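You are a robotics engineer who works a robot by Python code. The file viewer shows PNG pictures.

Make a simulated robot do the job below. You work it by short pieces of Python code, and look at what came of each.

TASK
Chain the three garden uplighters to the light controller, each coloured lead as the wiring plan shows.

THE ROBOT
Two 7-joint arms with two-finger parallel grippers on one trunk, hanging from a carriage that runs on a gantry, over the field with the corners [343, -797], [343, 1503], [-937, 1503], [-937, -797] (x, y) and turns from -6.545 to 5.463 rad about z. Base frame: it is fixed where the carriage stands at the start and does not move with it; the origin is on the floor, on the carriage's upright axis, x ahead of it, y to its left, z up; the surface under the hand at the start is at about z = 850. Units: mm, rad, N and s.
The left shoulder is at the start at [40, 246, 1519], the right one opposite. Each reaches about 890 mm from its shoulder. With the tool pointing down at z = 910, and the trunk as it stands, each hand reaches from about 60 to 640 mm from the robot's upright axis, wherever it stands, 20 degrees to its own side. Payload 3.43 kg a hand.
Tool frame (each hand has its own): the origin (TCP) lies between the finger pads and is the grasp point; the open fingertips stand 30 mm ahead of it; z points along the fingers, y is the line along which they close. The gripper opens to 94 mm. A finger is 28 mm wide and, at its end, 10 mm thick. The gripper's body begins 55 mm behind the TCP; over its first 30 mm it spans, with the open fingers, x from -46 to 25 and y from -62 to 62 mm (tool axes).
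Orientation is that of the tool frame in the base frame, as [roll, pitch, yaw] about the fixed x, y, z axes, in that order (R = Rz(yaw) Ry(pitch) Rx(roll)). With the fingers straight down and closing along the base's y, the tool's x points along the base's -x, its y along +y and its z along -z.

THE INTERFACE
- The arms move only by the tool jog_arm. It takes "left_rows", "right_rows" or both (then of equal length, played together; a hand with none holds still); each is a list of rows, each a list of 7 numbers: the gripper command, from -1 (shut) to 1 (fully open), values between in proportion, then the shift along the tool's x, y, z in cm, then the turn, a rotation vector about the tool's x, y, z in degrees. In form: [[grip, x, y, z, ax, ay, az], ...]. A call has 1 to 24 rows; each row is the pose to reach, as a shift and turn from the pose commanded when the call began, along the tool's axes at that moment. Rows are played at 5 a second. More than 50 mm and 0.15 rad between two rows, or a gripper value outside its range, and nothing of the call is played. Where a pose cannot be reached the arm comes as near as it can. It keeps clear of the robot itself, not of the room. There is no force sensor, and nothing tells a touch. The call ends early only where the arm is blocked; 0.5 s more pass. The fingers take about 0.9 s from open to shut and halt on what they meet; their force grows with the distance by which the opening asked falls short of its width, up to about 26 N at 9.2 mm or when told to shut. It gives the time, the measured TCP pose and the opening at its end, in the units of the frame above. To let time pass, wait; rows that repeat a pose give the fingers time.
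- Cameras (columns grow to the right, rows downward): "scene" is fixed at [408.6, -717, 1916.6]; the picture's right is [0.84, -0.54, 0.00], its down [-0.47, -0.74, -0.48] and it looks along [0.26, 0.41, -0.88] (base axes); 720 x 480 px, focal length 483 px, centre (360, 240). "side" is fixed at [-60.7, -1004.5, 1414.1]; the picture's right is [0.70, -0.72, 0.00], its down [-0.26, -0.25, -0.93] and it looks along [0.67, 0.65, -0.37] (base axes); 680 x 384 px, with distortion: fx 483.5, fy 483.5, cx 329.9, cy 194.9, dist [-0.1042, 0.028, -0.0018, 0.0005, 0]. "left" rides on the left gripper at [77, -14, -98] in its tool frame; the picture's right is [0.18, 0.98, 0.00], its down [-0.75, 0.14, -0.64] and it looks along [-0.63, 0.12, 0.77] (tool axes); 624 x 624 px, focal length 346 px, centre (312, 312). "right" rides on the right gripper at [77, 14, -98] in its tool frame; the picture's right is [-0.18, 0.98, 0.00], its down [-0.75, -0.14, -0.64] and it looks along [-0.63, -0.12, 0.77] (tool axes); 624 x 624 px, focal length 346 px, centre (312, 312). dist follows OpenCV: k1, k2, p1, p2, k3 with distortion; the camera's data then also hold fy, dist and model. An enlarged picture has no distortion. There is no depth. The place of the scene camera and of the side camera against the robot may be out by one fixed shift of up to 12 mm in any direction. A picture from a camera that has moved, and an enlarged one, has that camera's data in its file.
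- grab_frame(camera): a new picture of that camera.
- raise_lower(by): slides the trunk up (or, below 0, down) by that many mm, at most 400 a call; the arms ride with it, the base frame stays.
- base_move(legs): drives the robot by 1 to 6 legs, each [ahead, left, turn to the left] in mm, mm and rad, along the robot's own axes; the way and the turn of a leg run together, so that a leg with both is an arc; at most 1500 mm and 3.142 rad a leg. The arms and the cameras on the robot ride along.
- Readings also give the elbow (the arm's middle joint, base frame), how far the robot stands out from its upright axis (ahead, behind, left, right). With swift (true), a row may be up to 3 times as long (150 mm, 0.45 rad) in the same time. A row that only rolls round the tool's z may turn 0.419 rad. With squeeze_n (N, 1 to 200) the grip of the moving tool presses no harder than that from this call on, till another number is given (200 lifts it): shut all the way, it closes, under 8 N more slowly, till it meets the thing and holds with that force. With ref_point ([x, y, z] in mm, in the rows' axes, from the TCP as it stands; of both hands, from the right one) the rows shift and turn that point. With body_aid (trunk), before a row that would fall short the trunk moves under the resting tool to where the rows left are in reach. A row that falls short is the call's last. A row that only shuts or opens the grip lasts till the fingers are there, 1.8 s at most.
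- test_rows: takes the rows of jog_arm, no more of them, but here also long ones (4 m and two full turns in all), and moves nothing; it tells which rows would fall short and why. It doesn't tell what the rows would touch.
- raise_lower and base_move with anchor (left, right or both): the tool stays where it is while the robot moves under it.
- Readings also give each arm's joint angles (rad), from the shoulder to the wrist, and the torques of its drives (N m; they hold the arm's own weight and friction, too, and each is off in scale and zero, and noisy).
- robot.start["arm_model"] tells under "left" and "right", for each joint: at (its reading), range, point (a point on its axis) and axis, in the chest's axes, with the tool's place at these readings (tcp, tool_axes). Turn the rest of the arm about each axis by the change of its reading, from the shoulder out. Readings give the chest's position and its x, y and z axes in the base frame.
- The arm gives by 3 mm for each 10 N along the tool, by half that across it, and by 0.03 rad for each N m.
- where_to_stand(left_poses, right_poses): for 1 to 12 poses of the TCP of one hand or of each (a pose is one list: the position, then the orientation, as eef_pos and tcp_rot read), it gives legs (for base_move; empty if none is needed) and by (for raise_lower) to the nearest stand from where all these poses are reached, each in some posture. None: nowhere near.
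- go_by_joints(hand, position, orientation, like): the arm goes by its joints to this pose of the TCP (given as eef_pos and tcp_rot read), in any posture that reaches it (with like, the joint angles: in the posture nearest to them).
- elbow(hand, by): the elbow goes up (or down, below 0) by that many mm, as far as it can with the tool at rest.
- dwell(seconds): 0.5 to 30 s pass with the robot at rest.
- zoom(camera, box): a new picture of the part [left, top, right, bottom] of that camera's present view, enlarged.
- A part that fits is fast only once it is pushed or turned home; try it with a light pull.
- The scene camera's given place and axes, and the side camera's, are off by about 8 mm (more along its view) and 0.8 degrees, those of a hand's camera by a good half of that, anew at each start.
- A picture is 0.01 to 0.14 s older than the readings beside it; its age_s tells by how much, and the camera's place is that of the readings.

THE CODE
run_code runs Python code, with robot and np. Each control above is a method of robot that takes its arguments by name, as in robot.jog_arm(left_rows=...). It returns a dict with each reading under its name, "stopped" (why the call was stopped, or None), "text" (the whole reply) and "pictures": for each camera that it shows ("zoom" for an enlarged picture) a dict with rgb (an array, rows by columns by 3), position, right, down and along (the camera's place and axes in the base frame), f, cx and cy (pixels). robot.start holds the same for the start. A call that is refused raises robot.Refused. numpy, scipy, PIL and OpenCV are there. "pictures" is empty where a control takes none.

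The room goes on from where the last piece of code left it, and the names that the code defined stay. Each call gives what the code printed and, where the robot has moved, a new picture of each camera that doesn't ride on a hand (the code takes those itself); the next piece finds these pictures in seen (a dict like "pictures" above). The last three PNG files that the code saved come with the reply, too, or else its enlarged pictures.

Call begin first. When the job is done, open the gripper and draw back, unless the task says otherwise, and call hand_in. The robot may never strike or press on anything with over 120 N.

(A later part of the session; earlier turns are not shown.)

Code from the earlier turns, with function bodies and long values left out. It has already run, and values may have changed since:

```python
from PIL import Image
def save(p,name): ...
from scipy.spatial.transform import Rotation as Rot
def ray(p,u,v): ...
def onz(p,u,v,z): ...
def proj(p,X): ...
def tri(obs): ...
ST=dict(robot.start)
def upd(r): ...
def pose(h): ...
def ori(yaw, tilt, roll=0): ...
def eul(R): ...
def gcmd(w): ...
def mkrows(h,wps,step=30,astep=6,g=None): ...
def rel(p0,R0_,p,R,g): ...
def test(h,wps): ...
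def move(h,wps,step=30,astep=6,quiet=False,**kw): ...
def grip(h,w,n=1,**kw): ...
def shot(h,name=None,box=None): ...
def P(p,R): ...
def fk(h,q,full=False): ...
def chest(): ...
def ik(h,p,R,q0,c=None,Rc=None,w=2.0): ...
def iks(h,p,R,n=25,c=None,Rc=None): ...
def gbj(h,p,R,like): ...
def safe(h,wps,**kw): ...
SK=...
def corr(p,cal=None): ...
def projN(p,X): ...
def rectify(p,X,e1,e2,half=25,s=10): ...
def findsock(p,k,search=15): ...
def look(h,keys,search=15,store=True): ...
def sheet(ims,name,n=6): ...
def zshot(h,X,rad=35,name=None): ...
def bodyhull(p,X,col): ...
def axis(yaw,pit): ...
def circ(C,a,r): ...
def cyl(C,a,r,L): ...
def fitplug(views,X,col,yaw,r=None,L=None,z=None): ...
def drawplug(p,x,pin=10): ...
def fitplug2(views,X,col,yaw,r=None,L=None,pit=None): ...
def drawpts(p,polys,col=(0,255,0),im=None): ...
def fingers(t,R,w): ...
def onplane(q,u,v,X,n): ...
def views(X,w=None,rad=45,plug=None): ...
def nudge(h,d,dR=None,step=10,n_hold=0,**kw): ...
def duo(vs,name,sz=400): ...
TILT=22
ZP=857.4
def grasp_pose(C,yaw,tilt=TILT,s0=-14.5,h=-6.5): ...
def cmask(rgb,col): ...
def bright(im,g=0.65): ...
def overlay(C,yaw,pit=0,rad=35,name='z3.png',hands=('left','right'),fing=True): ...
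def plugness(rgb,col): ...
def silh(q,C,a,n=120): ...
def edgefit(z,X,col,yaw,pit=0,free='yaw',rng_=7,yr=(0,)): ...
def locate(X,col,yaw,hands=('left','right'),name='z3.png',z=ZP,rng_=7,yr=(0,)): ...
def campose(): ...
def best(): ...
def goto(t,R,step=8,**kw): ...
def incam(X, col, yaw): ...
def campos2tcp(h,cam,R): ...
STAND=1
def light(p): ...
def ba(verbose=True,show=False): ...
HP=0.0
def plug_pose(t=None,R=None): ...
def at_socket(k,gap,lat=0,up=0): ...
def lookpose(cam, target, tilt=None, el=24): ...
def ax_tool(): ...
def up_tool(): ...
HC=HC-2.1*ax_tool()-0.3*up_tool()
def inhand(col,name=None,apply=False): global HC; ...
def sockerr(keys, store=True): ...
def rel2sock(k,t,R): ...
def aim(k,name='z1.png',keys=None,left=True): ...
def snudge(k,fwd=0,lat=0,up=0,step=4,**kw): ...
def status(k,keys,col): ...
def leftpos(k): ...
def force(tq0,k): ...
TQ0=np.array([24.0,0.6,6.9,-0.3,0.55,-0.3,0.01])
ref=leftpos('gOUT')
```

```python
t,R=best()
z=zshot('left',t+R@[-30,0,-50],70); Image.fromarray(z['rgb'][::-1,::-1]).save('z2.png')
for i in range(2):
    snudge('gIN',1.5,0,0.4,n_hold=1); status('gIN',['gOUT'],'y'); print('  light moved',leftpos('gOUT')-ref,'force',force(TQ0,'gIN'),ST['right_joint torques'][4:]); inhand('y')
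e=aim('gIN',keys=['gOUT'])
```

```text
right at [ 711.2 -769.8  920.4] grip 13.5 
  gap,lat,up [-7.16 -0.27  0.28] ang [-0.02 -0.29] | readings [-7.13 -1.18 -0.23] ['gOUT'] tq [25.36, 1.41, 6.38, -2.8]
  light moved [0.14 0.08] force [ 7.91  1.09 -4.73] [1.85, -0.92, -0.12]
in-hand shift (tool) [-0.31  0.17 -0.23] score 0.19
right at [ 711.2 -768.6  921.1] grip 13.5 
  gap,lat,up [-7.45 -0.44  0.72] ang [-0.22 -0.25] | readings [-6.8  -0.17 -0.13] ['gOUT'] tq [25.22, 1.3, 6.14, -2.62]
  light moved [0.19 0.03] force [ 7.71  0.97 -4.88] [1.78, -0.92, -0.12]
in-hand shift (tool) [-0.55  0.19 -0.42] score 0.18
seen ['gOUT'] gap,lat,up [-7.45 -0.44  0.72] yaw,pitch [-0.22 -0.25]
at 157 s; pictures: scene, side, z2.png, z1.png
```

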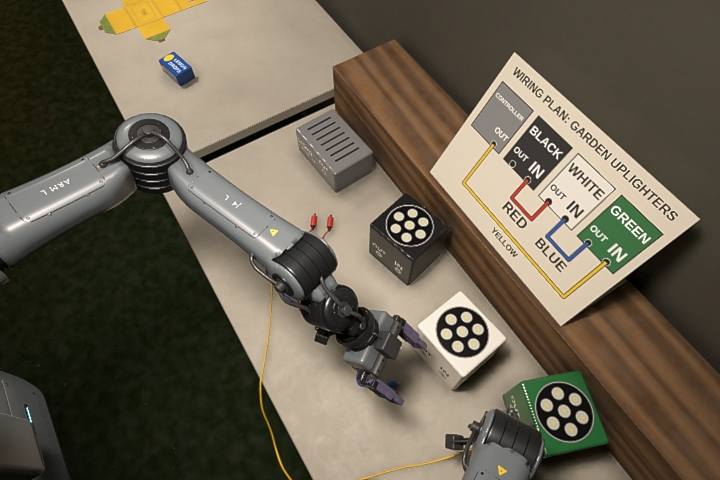

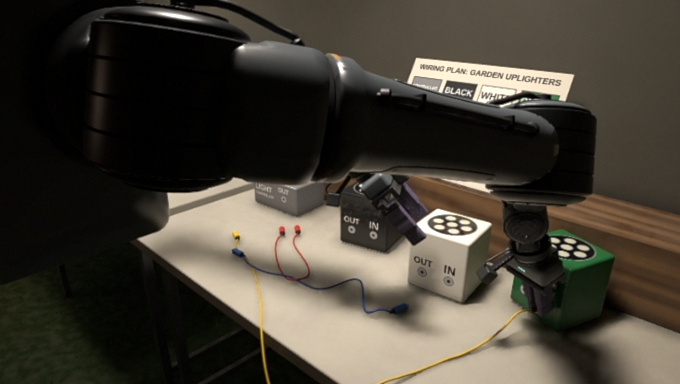

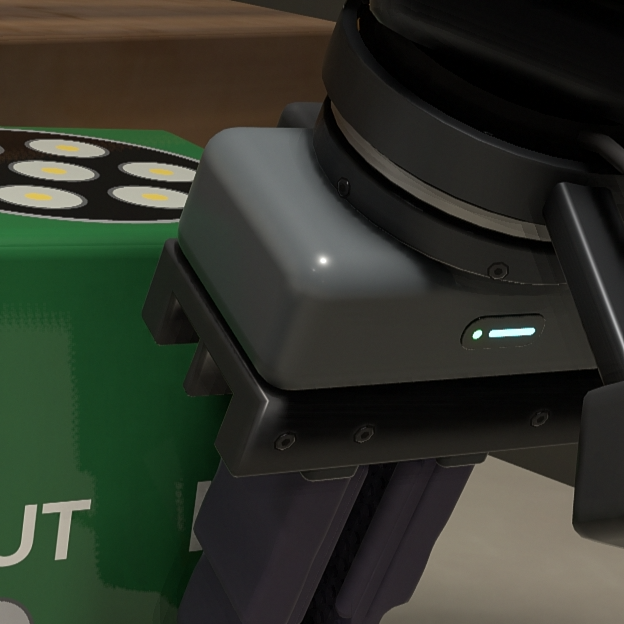

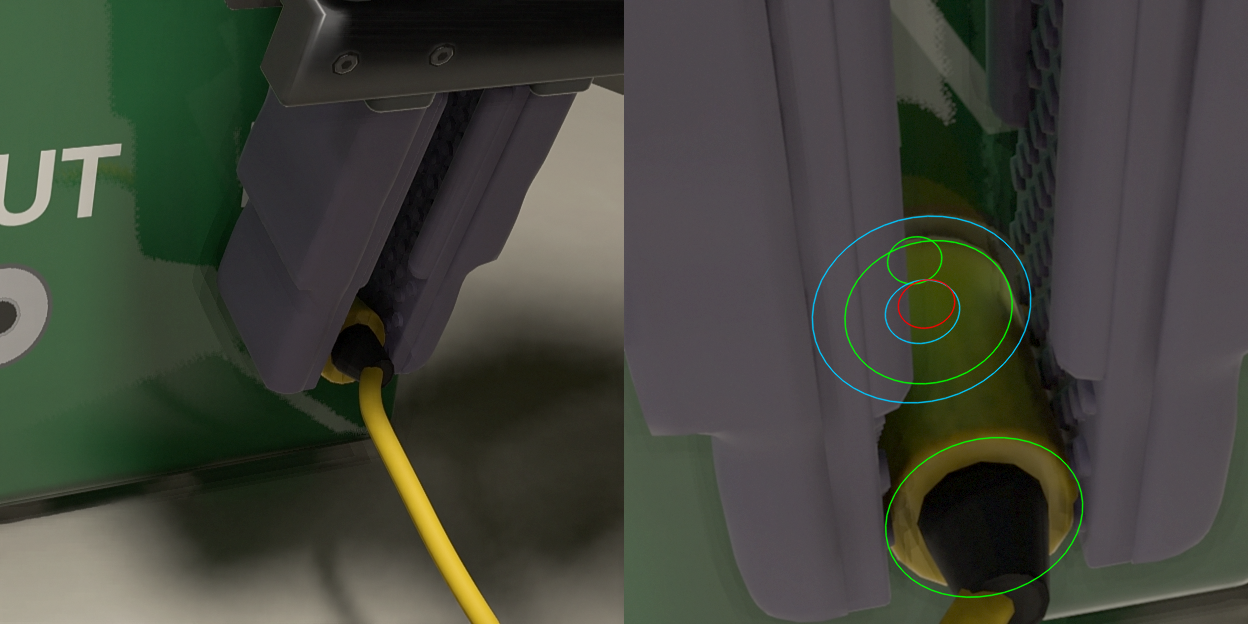

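```python
for i in range(3):
    snudge('gIN',1.5,0,0.1,n_hold=1); status('gIN',['gOUT'],'y'); m=leftpos('gOUT')-ref; F=force(TQ0,'gIN'); print('  light moved',m,'force',F,ST['right_joint torques'][4:]); inhand('y')
    if np.linalg.norm(m)>1.2 or F[0]>13: break
e=aim('gIN',keys=['gOUT'])
```

```text
right at [ 711.4 -768.7  921.1] grip 13.5 
  gap,lat,up [-7.63 -0.45  0.72] ang [-0.22 -0.31] | readings [-6.97 -0.19 -0.15] ['gOUT'] tq [25.77, 1.52, 6.31, -3.1]
  light moved [0.43 0.31] force [ 8.97  1.03 -4.87] [2.02, -1.08, -0.05]
in-hand shift (tool) [-0.57  0.19 -0.45] score 0.17
right at [ 711.5 -768.6  921.2] grip 13.5 
  gap,lat,up [-7.97 -0.4   0.65] ang [-0.03 -0.44] | readings [-7.61 -0.31  0.16] ['gOUT'] tq [26.94, 1.7, 6.5, -3.71]
  light moved [1.15 1.01] force [12.96  1.99 -6.13] [2.87, -1.48, -0.16]
in-hand shift (tool) [-0.62  0.2  -0.48] score 0.18
seen ['gOUT'] gap,lat,up [-7.97 -0.4   0.65] yaw,pitch [-0.03 -0.44]
at 158 s; pictures: scene, side, z1.png
```

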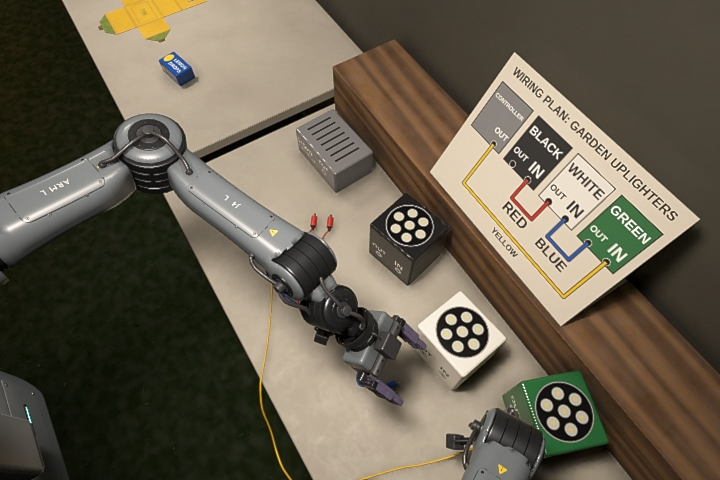

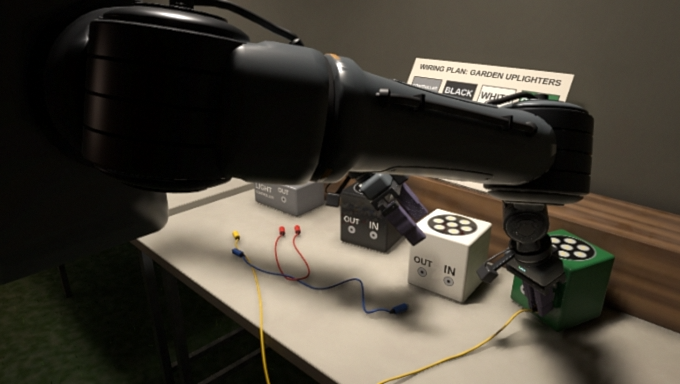

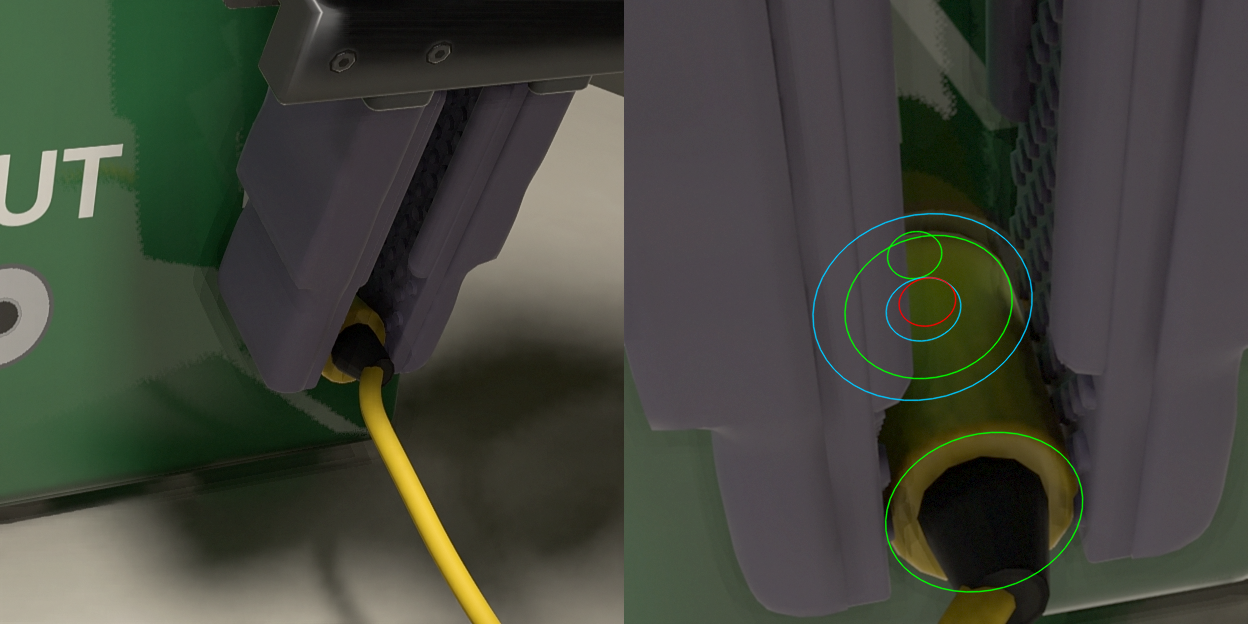

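```python
for d in (-4,-3,-1.5,-1.5):
    snudge('gIN',d,0,0.05*d,n_hold=1); status('gIN',['gOUT'],'y'); m=leftpos('gOUT')-ref; F=force(TQ0,'gIN'); print('  light moved',m,'force',F,ST['right_joint torques'][4:]); inhand('y')
```

```text
right at [ 711.4 -768.6  921.1] grip 13.5 
  gap,lat,up [-7.98 -0.41  0.62] ang [-0.1 -0.2] | readings [-7.61 -0.76 -0.1 ] ['gOUT'] tq [25.02, 1.13, 6.73, -2.19]
  light moved [ 0.3  -0.74] force [ 6.48  1.45 -4.03] [1.73, -0.7, -0.06]
in-hand shift (tool) [-0.62  0.21 -0.48] score 0.18
right at [ 711.2 -768.5  920.9] grip 13.5 
  gap,lat,up [-8.   -0.42  0.74] ang [-0.12  0.09] | readings [-7.21 -0.66 -0.61] ['gOUT'] tq [24.79, -0.59, 6.95, -0.28]
  light moved [-0.14 -1.08] force [ 0.24  1.72 -0.55] [0.93, 0.05, -0.01]
in-hand shift (tool) [-0.61  0.18 -0.48] score 0.18
right at [ 711.1 -768.6  920.9] grip 13.5 
  gap,lat,up [-8.21 -0.31  0.51] ang [-0.22  0.27] | readings [-8.01 -0.52  0.09] ['gOUT'] tq [24.46, -0.49, 7.17, 0.22]
  light moved [-0.42 -1.5 ] force [-2.54  1.03  1.34] [0.43, 0.25, -0.12]
in-hand shift (tool) [-0.46  0.19 -0.35] score 0.18
right at [ 711.  -768.5  920.8] grip 13.5 
  gap,lat,up [-8.01 -0.37  0.67] ang [-0.19  0.48] | readings [-7.67 -0.4   0.14] ['gOUT'] tq [23.17, -1.4, 7.14, 1.12]
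  light moved [-0.53 -2.25] force [-5.45  1.09  1.62] [-0.05, 0.65, -0.08]
in-hand shift (tool) [-0.27  0.18 -0.2 ] score 0.19
at 160 s; pictures: scene, side, 646_zoom.png, 650_zoom.png, 653_zoom.png
```

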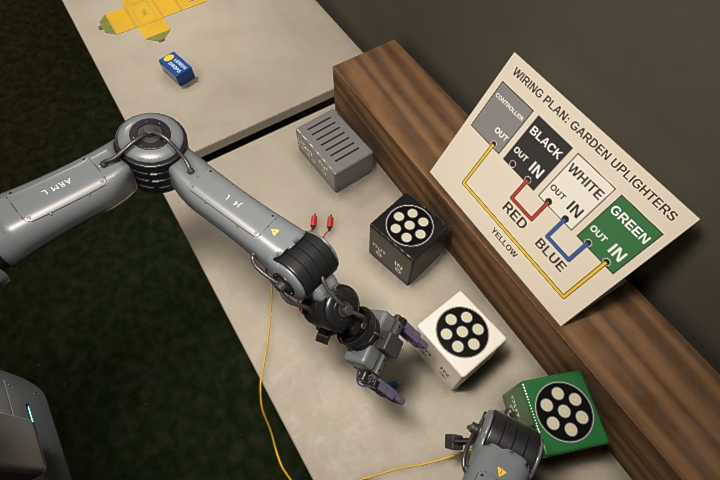

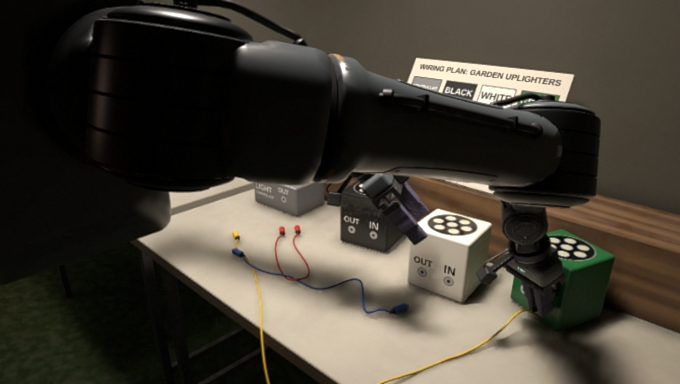

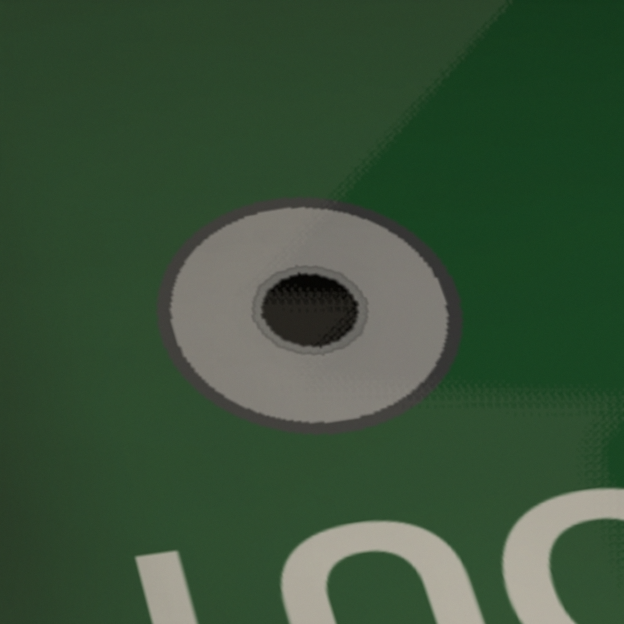

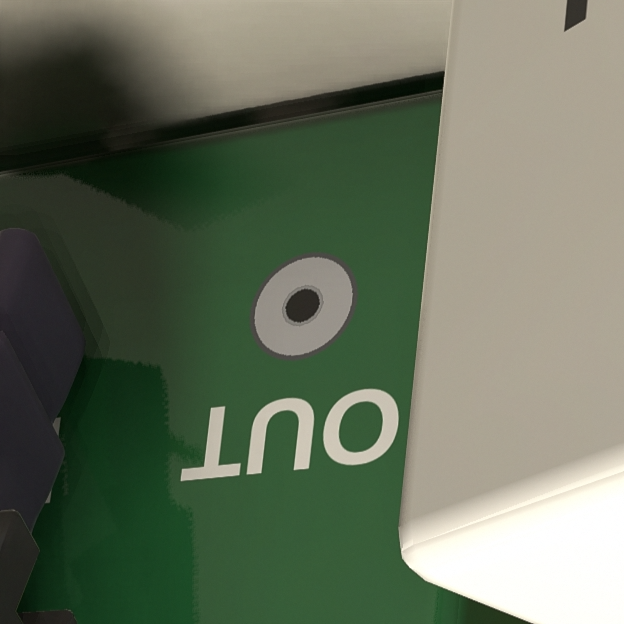

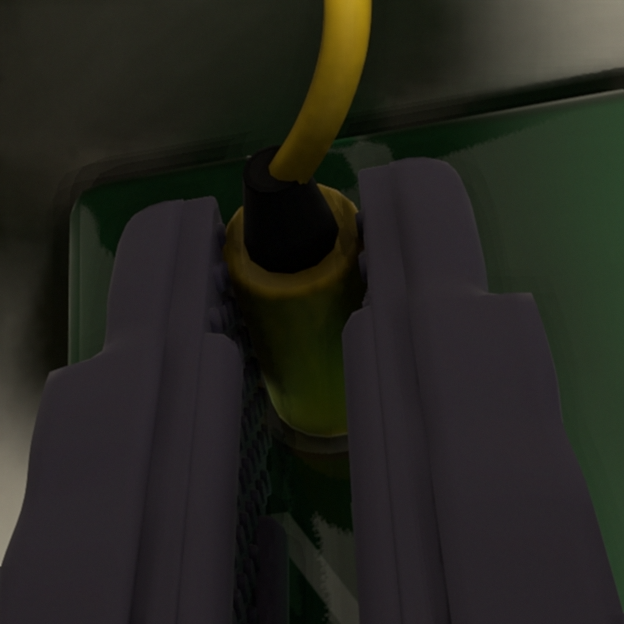

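```python
snudge('gIN',3.2,n_hold=1)
grip('right',32,n=2)
snudge('gIN',-6,0,8); snudge('gIN',-25,0,60,step=15)
def seat(k,hands=('left','right'),name='z1.png',col=None):
    X,yaw=SK[k]; ims=[]
    for h in hands:
        z=zshot(h,X-axis(yaw,0)*12,35); ims.append(bright(z['rgb'],.8)[::-1,::-1])
    sheet(ims,name,len(ims))
seat('gIN')
grip('right',60)
safe('right',[([700,-790,1050],ori(-5,5))]); seat('gIN',('right',),'z2.png')
```

```text
right at [ 711.1 -768.6  920.9] grip 13.5 
grip 31.9 None
right at [ 708.6 -768.5  930.2] grip 31.9 
right at [ 685.4 -757.8  989. ] grip 31.9 
grip 59.7 None
right at [ 698.1 -790.1 1048.5] err [-1.9 -0.1 -1.5] rot err [-0.26 -0.02 -0.1 ] grip 59.7 t 167.0
at 167 s; pictures: scene, side, z1.png, z2.png
```

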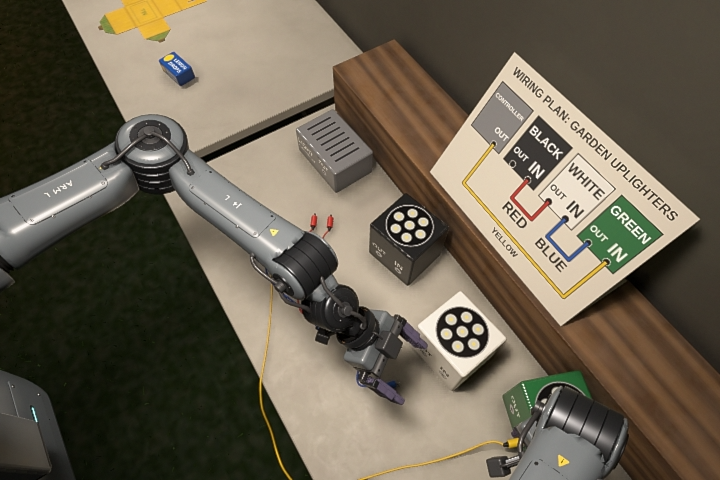

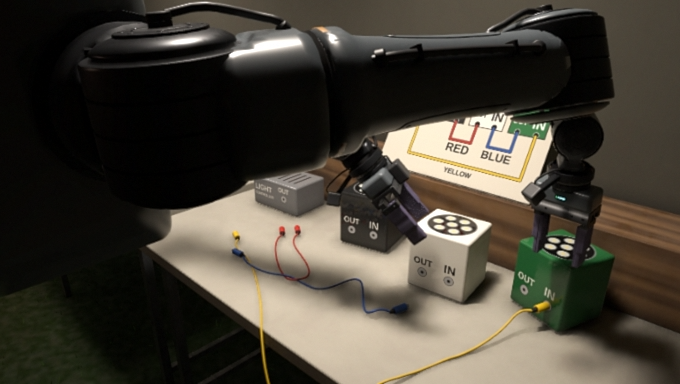

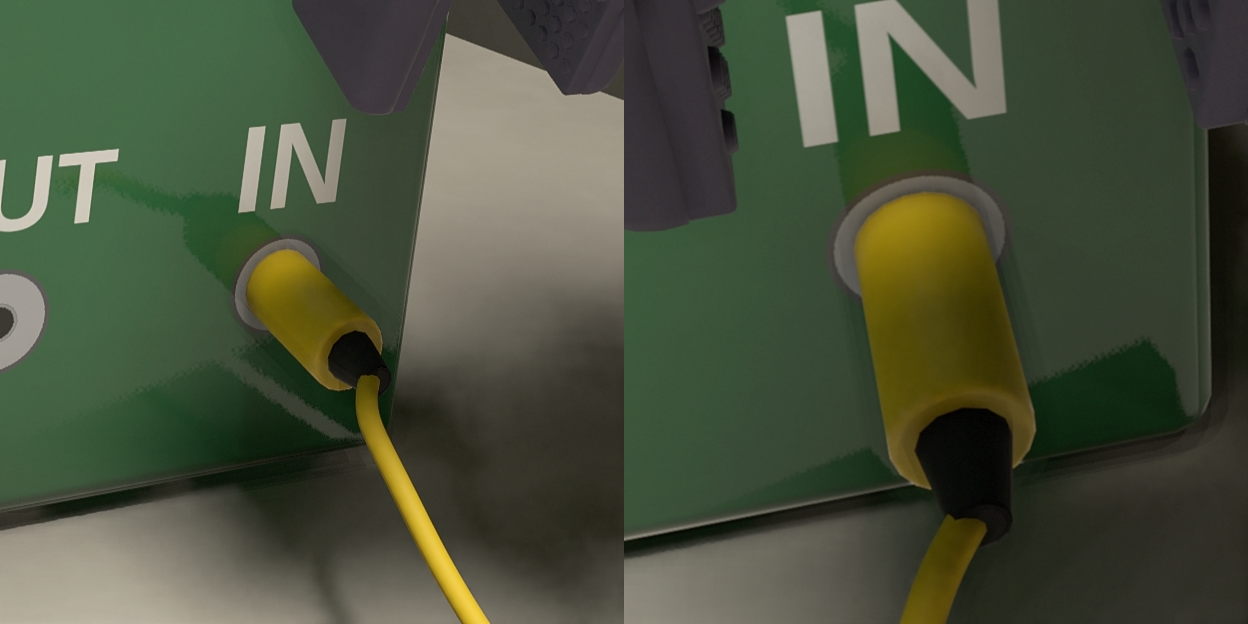

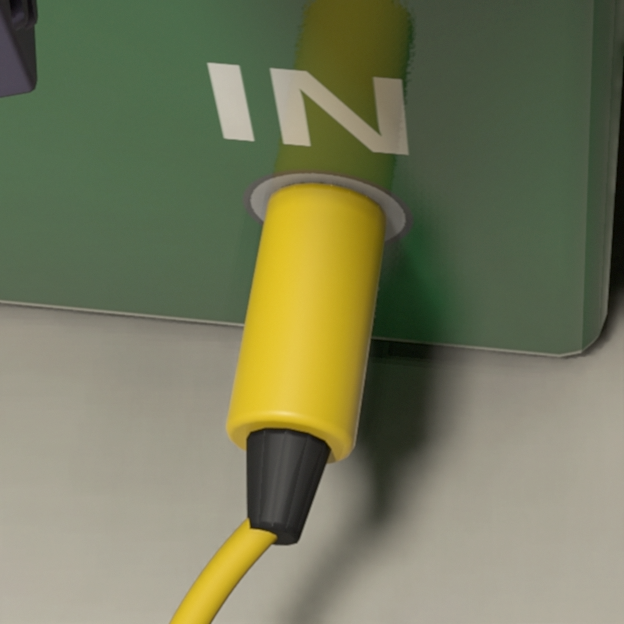

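```python
safe('left',[([540,-330,1100],ori(-80,40))])
safe('right',[([560,-760,1090],ori(20,10))])
def drive(dy,x=38):
    global STAND
    xr,yr,hd=ST['robot x, y, heading']; d=Rot.from_euler('z',-hd).as_matrix()@[x-xr,dy,0]
    r=upd(robot.base_move(legs=[[float(d[0]),float(d[1]),float(-hd)]])); STAND+=1; print(r['stopped'],ST['robot x, y, heading'],pose('left')[0],pose('right')[0]); return r
drive(400)
ims=look('right',['kOUT','kIN','wOUT','wIN','cOUT'],search=10)[0]+look('left',['kOUT','kIN','cOUT'],search=10)[0]
sheet(ims,'z1.png'); shot('left','z2.png'); shot('right','z3.png');
```

```text
left at [ 540.7 -329.6 1100.3] err [0.7 0.4 0.3] rot err [0.04 0.12 0.06] grip 94.0 t 169.0
right at [ 560.  -761.2 1090.6] err [ 0.  -1.2  0.6] rot err [ 0.15 -0.16  0.05] grip 59.7 t 171.1
None [38.6, -75.3, -0.004] [ 542.3   66.6 1101.6] [ 560.8 -364.9 1091.1]
at 174 s; pictures: scene, side, z1.png, z2.png, z3.png
```

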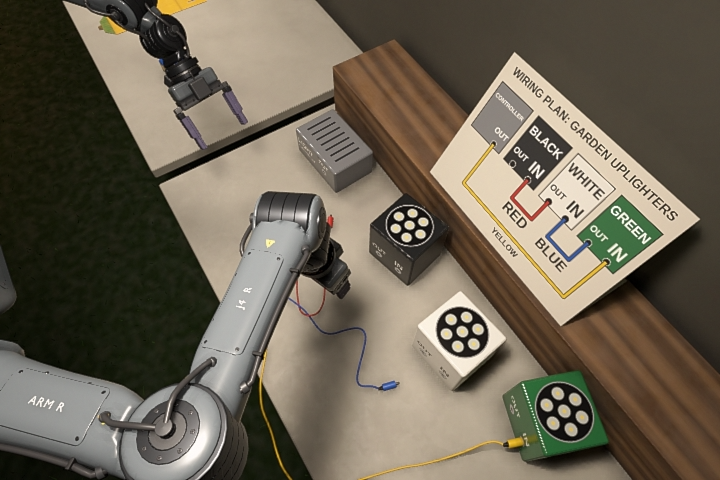

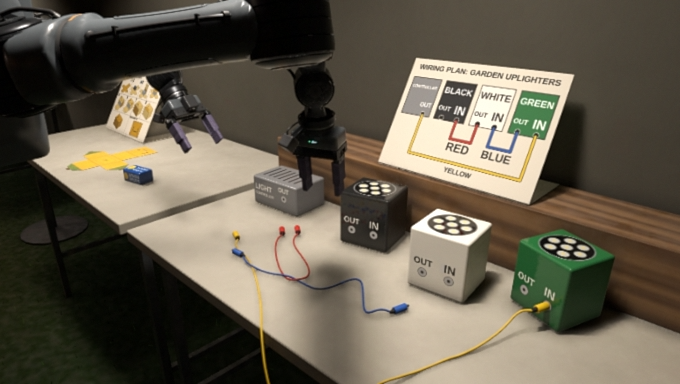

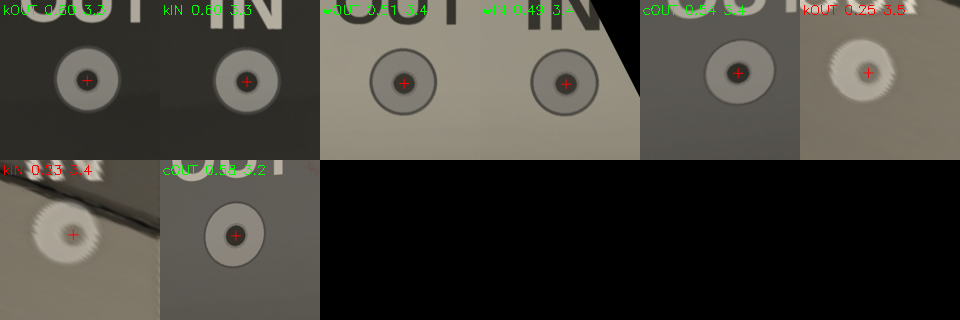

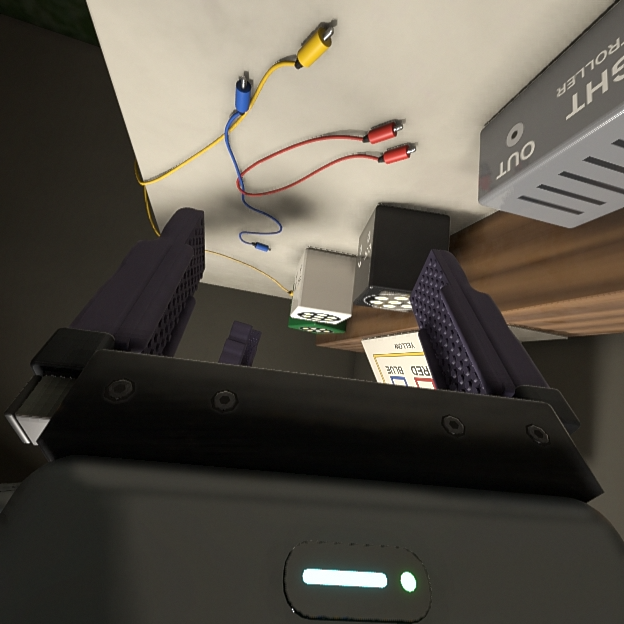

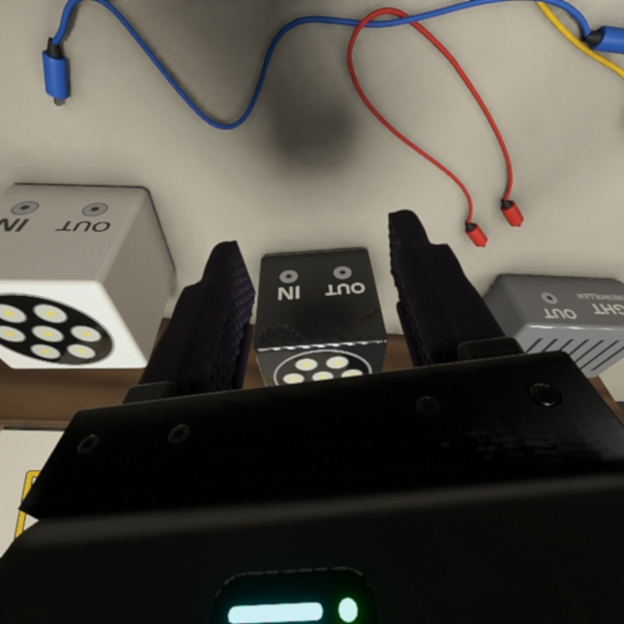

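```python
ba(verbose=False)
grip('right',28)
C=np.array([683.,-145,858.5]); t,R=grasp_pose(C,52)
tl,Rl=lookpose(C+axis(125,33)*300,C); print(tl)
safe('left',[(tl,Rl)])
safe('right',[([640,-200,1000],ori(45,20)),(t+[0,0,30],R)]); print(ST['right_joint angles'])
o=locate(C,'r',52,z=858.5)
```

```text
grip 27.8 None
[609.79 -34.05 981.64]
left at [608.1 -35.1 980.9] err [-1.69 -1.05 -0.74] rot err [0.04 0.04 0.19] grip 94.0 t 177.2
right at [ 678.4 -155.   914.2] err [3.25 0.05 0.24] rot err [-0.14  0.    0.02] grip 27.8 t 179.9
[1.388, 0.267, -1.951, 1.023, -0.731, 0.096, 1.497]
left plug [ 682.36 -146.16  858.5 ] yaw 52.8 score 0.45
right plug [ 682.57 -145.88  858.5 ] yaw 53.3 score 0.41
tri [ 682.36 -146.04  858.65] [0.09 0.09]
at 180 s; pictures: scene, side, z3.png
```

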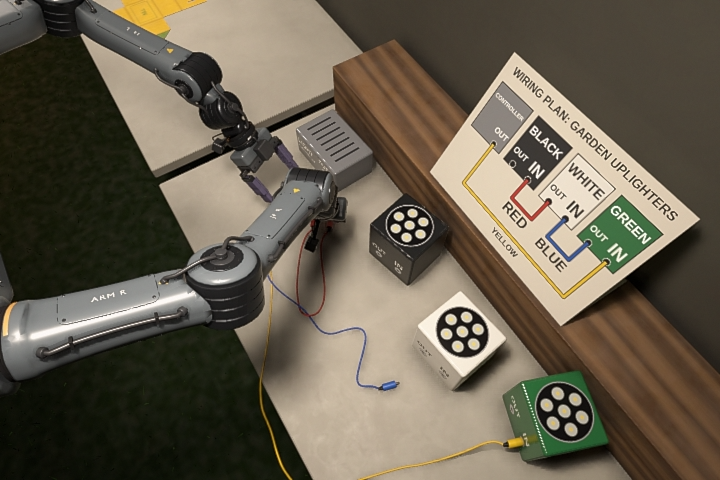

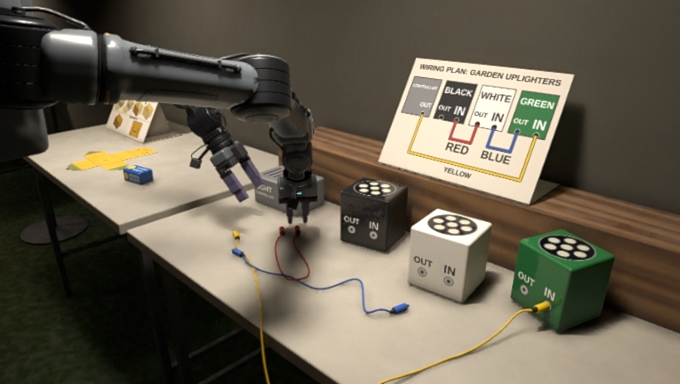

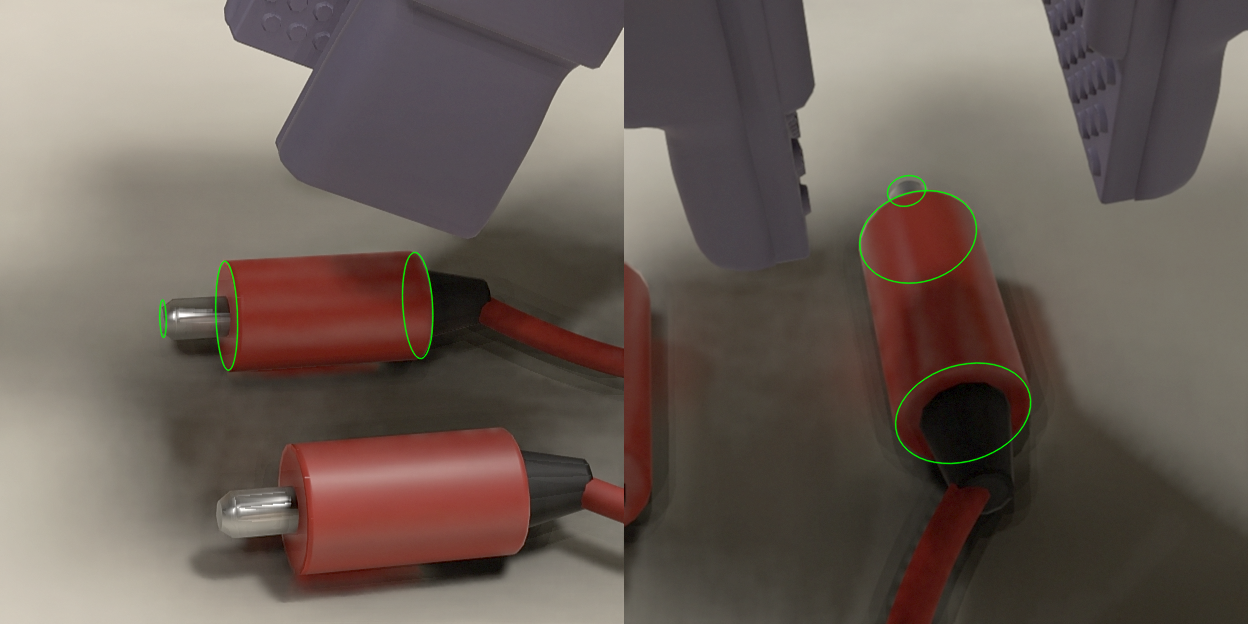

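```python
def pick(C,yaw,tilt=TILT,s0=-15.0,h=-7.2,sq=200,lift=25):
    global HC,HP
    t,R=grasp_pose(C,yaw,tilt,s0,h)
    goto(t+[0,0,13],R); goto(t+[0,0,3],R,step=5); goto(t,R,step=5)
    print('err',best()[0]-t)
    grip('right',0,n=3,squeeze_n=sq)
    HC=R.T@(np.array([C[0],C[1],ZP])-t); HP=0.0
    nudge('right',[0,0,lift],step=6); return t,R
pick(o['tri'],53,h=-6.3)
overlay(*plug_pose(),name='z1.png')
safe('left',[([560,20,1080],ori(-80,35))])
r=safe('right',[([650,-175,990],ori(50,22)),([580,-260,1070],ori(35,22)),([490,-350,1080],ori(15,22)),([445,-440,1020],ori(-5,22)),([440,-500,940],ori(-15,22))],step=18,astep=4)
print(ST['right_joint angles'],ST['right_grip_width'])
safe('left',[([520,-170,1060],ori(-95,25))])
shot('left','z2.png'); shot('right','z3.png');
```

```text
right at [ 673.1 -157.4  895.8] grip 27.8 
right at [ 674.6 -156.6  887.2] grip 27.8 
right at [ 674.8 -157.4  884.4] grip 27.8 
err [ 0.41 -0.46  0.79]
grip 13.5 None
right at [ 675.  -156.8  908.9] grip 13.5 
left at [ 560.5   18.9 1081. ] err [ 0.5 -1.1  1. ] rot err [ 0.12 -0.06 -0.02] grip 94.0 t 187.4
right at [ 438.7 -501.1  941. ] err [-1.3 -1.1  1. ] rot err [-0.18  0.28 -0.2 ] grip 13.4 t 195.1
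[1.288, 1.391, -1.885, 2.023, -0.745, -0.56, 2.271] 13.4
left at [ 519.5 -169.8 1060.1] err [-0.5  0.2  0.1] rot err [-0.09  0.04 -0.5 ] grip 94.0 t 197.0
at 197 s; pictures: scene, side, z1.png, z2.png, z3.png
```

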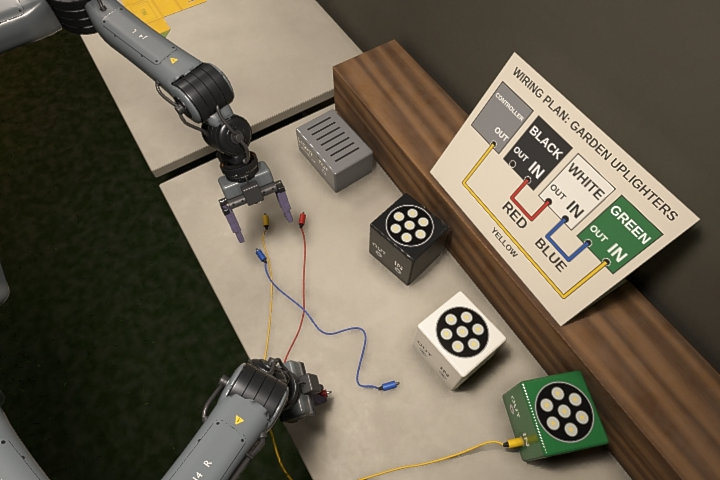

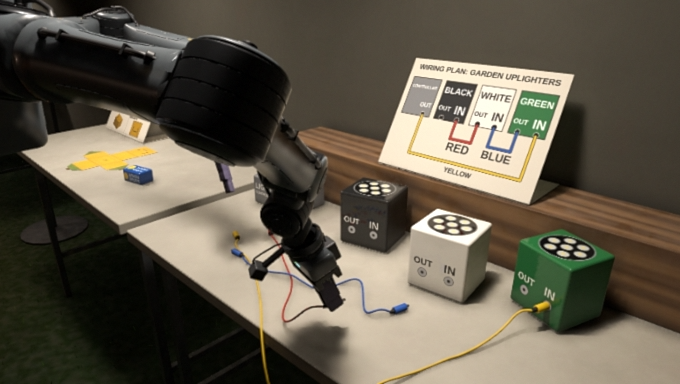

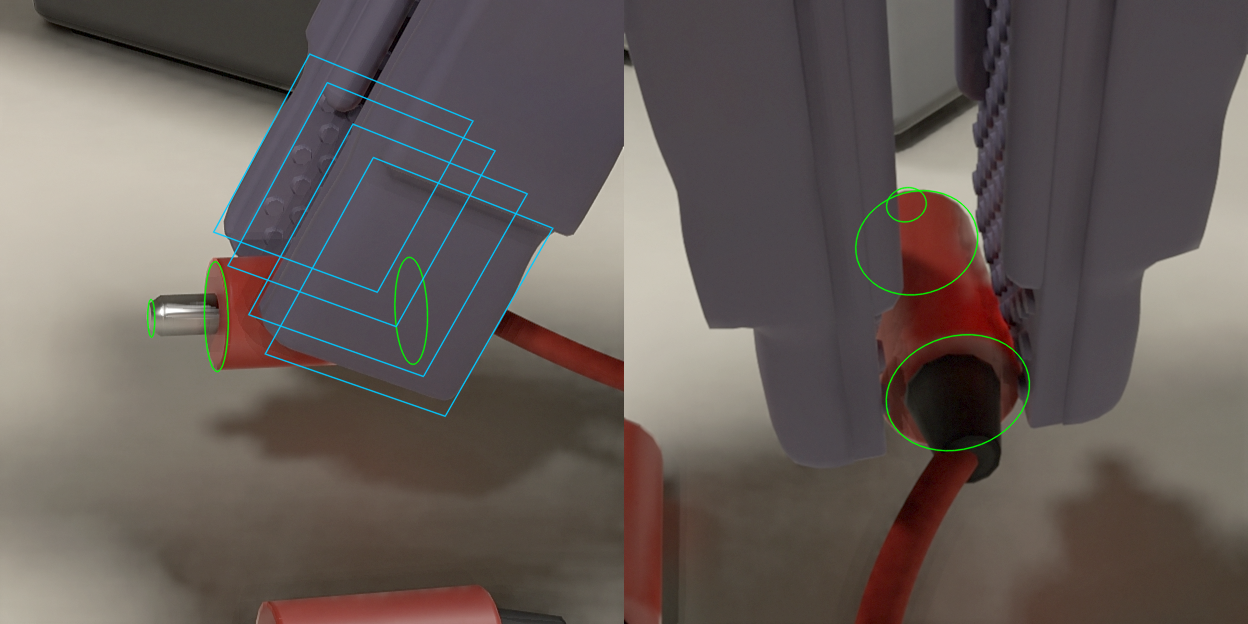

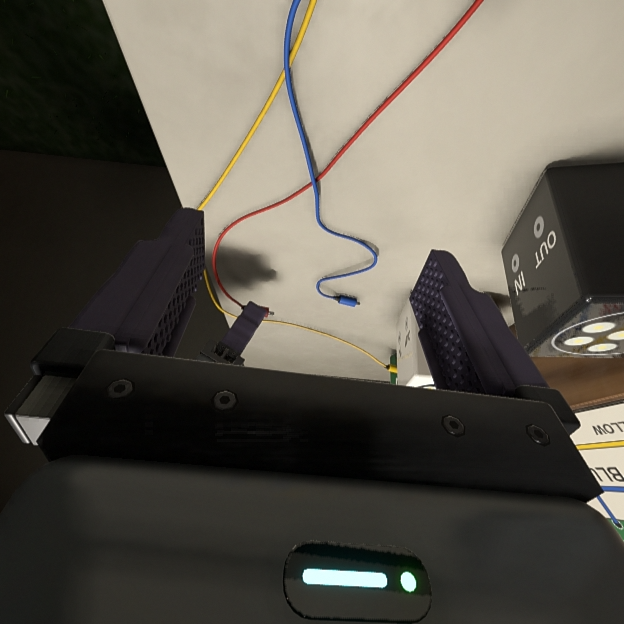

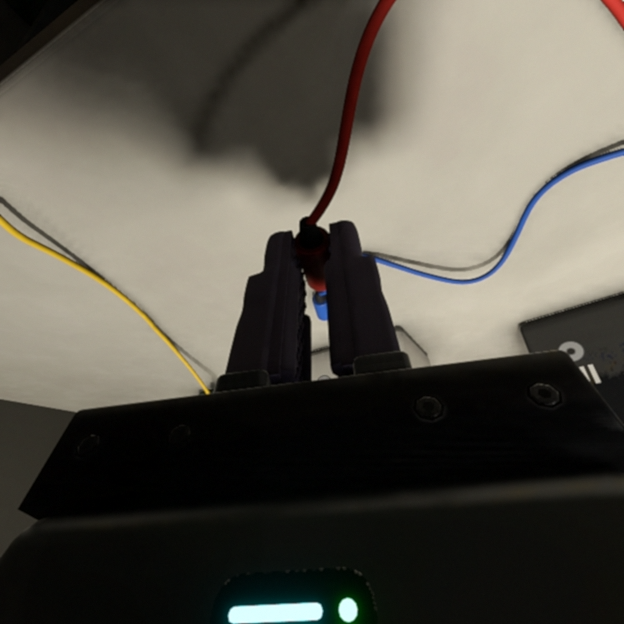

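```python
safe('right',[([445,-497,900],ori(-12,22)),([445,-497,885.8],ori(-12,22))],step=8)
grip('right',20,n=2); grip('right',28,n=2)
nudge('right',[0,0,100],step=20)
shot('right','z1.png')
safe('left',[([520,-20,1060],ori(-92,35)),([510,50,1005],ori(-90,48))])
C=np.array([497.,-137,858.7])
safe('right',[([480,-300,1020],ori(50,10)),([C[0],C[1],920],ori(94,0))]); print(ST['right_joint angles'])
o=locate(C,'b',94,z=858.7)
```

```text
right at [ 446.7 -497.8  886.9] err [ 1.7 -0.8  1.1] rot err [ 0.05  0.1  -0.17] grip 13.1 t 198.9
grip 20.3 None
grip 28.2 None
right at [ 444.8 -497.4  987.6] grip 28.2 
left at [ 509.5   50.5 1003.6] err [-0.5  0.5 -1.4] rot err [0.04 0.02 0.44] grip 94.0 t 205.0
right at [ 495.8 -136.4  920.7] err [-1.2  0.6  0.7] rot err [ 0.06 -0.03  0.4 ] grip 28.2 t 209.3
[1.412, 0.253, -1.946, 1.501, -1.145, -0.124, 1.171]
left plug [ 494.82 -135.83  858.7 ] yaw 93.2 score 0.48
right plug [ 495.05 -138.96  858.7 ] yaw 93.7 score 0.4
tri [ 494.97 -138.37  857.44] [0.13 0.13]
at 209 s; pictures: scene, side, z1.png, z3.png
```

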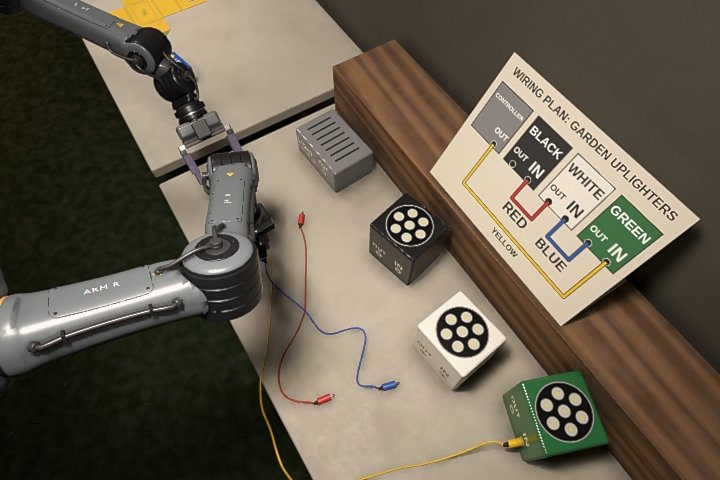

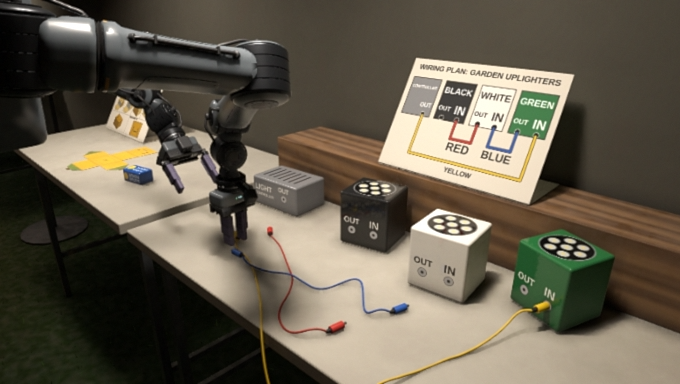

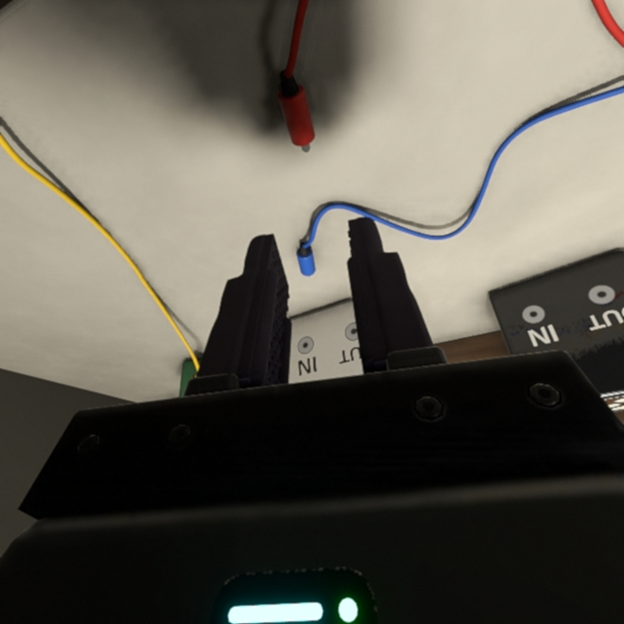

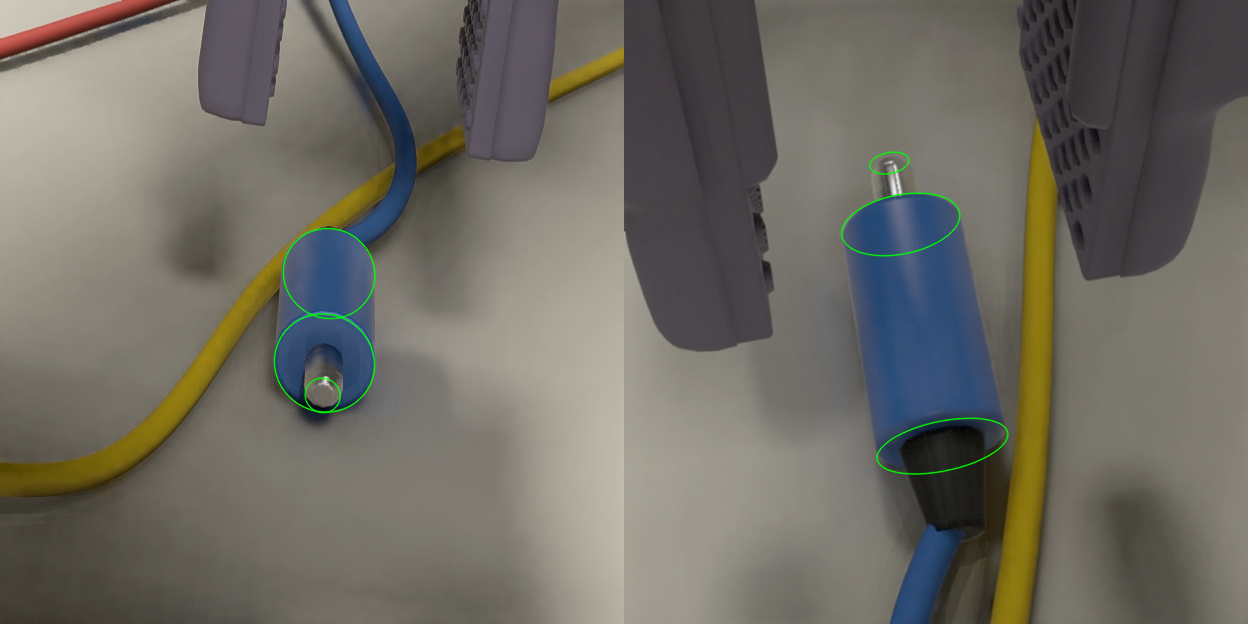

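```python
C=np.array([495,-138.3,857.4]); R=ori(93.5,0)
goto(np.array([C[0],C[1],897]),R); goto(np.array([C[0],C[1],884.3]),R,step=5); print(best()[0])
grip('right',0,n=3,squeeze_n=12)
nudge('right',[0,0,22],step=5)
overlay(C+[0,0,22],93.5,name='z1.png',fing=False);
```

```text
right at [ 496.  -137.3  898.1] grip 28.2 
right at [ 495.  -139.6  882.9] grip 28.4 
[ 495.21 -139.17  883.1 ]
grip 14.5 None
right at [ 494.4 -139.   905.5] grip 14.5
at 214 s; pictures: scene, side, z1.png
```

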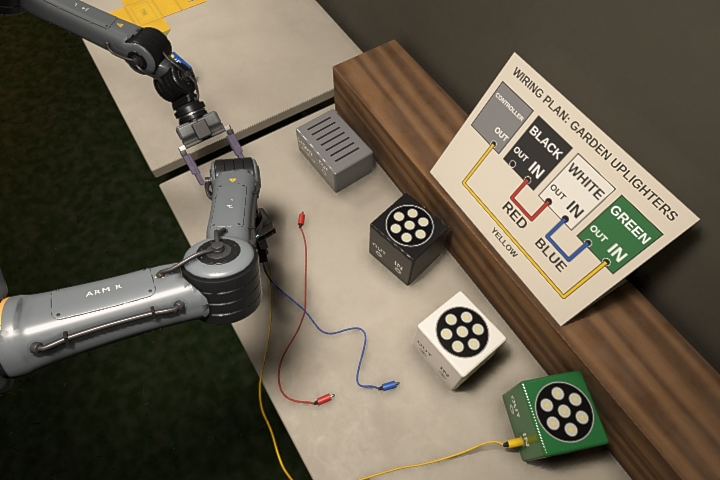

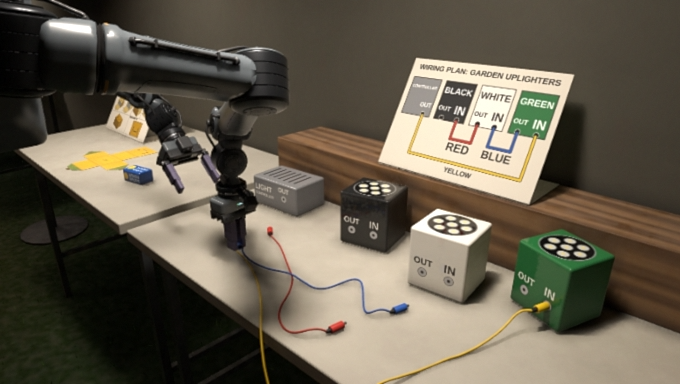

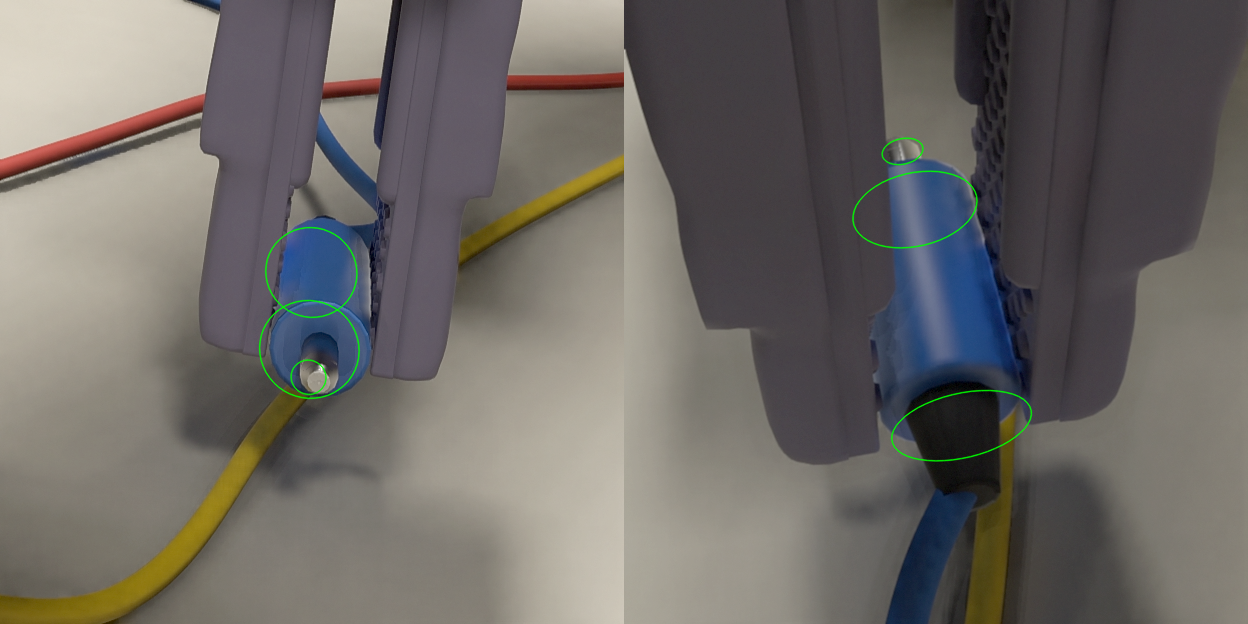

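```python
safe('left',[([520,40,1080],ori(-85,35))])
r=safe('right',[([505,-170,960],ori(90,0)),([550,-260,1010],ori(65,0)),([610,-330,980],ori(35,0)),([635,-350,920],ori(25,0))],step=18,astep=4)
print(ST['right_joint angles'],ST['right_grip_width'])
shot('left','z1.png'); shot('right','z2.png');
```

```text
left at [ 518.    40.8 1079.6] err [-2.   0.8 -0.4] rot err [ 0.05  0.02 -0.19] grip 94.0 t 215.5
right at [ 634.5 -350.9  921.4] err [-0.5 -0.9  1.4] rot err [-0.18  0.04 -0.1 ] grip 14.5 t 220.7
[1.415, 0.452, -1.932, 0.976, -1.134, 0.115, 1.712] 14.5
at 221 s; pictures: scene, side, z1.png, z2.png
```

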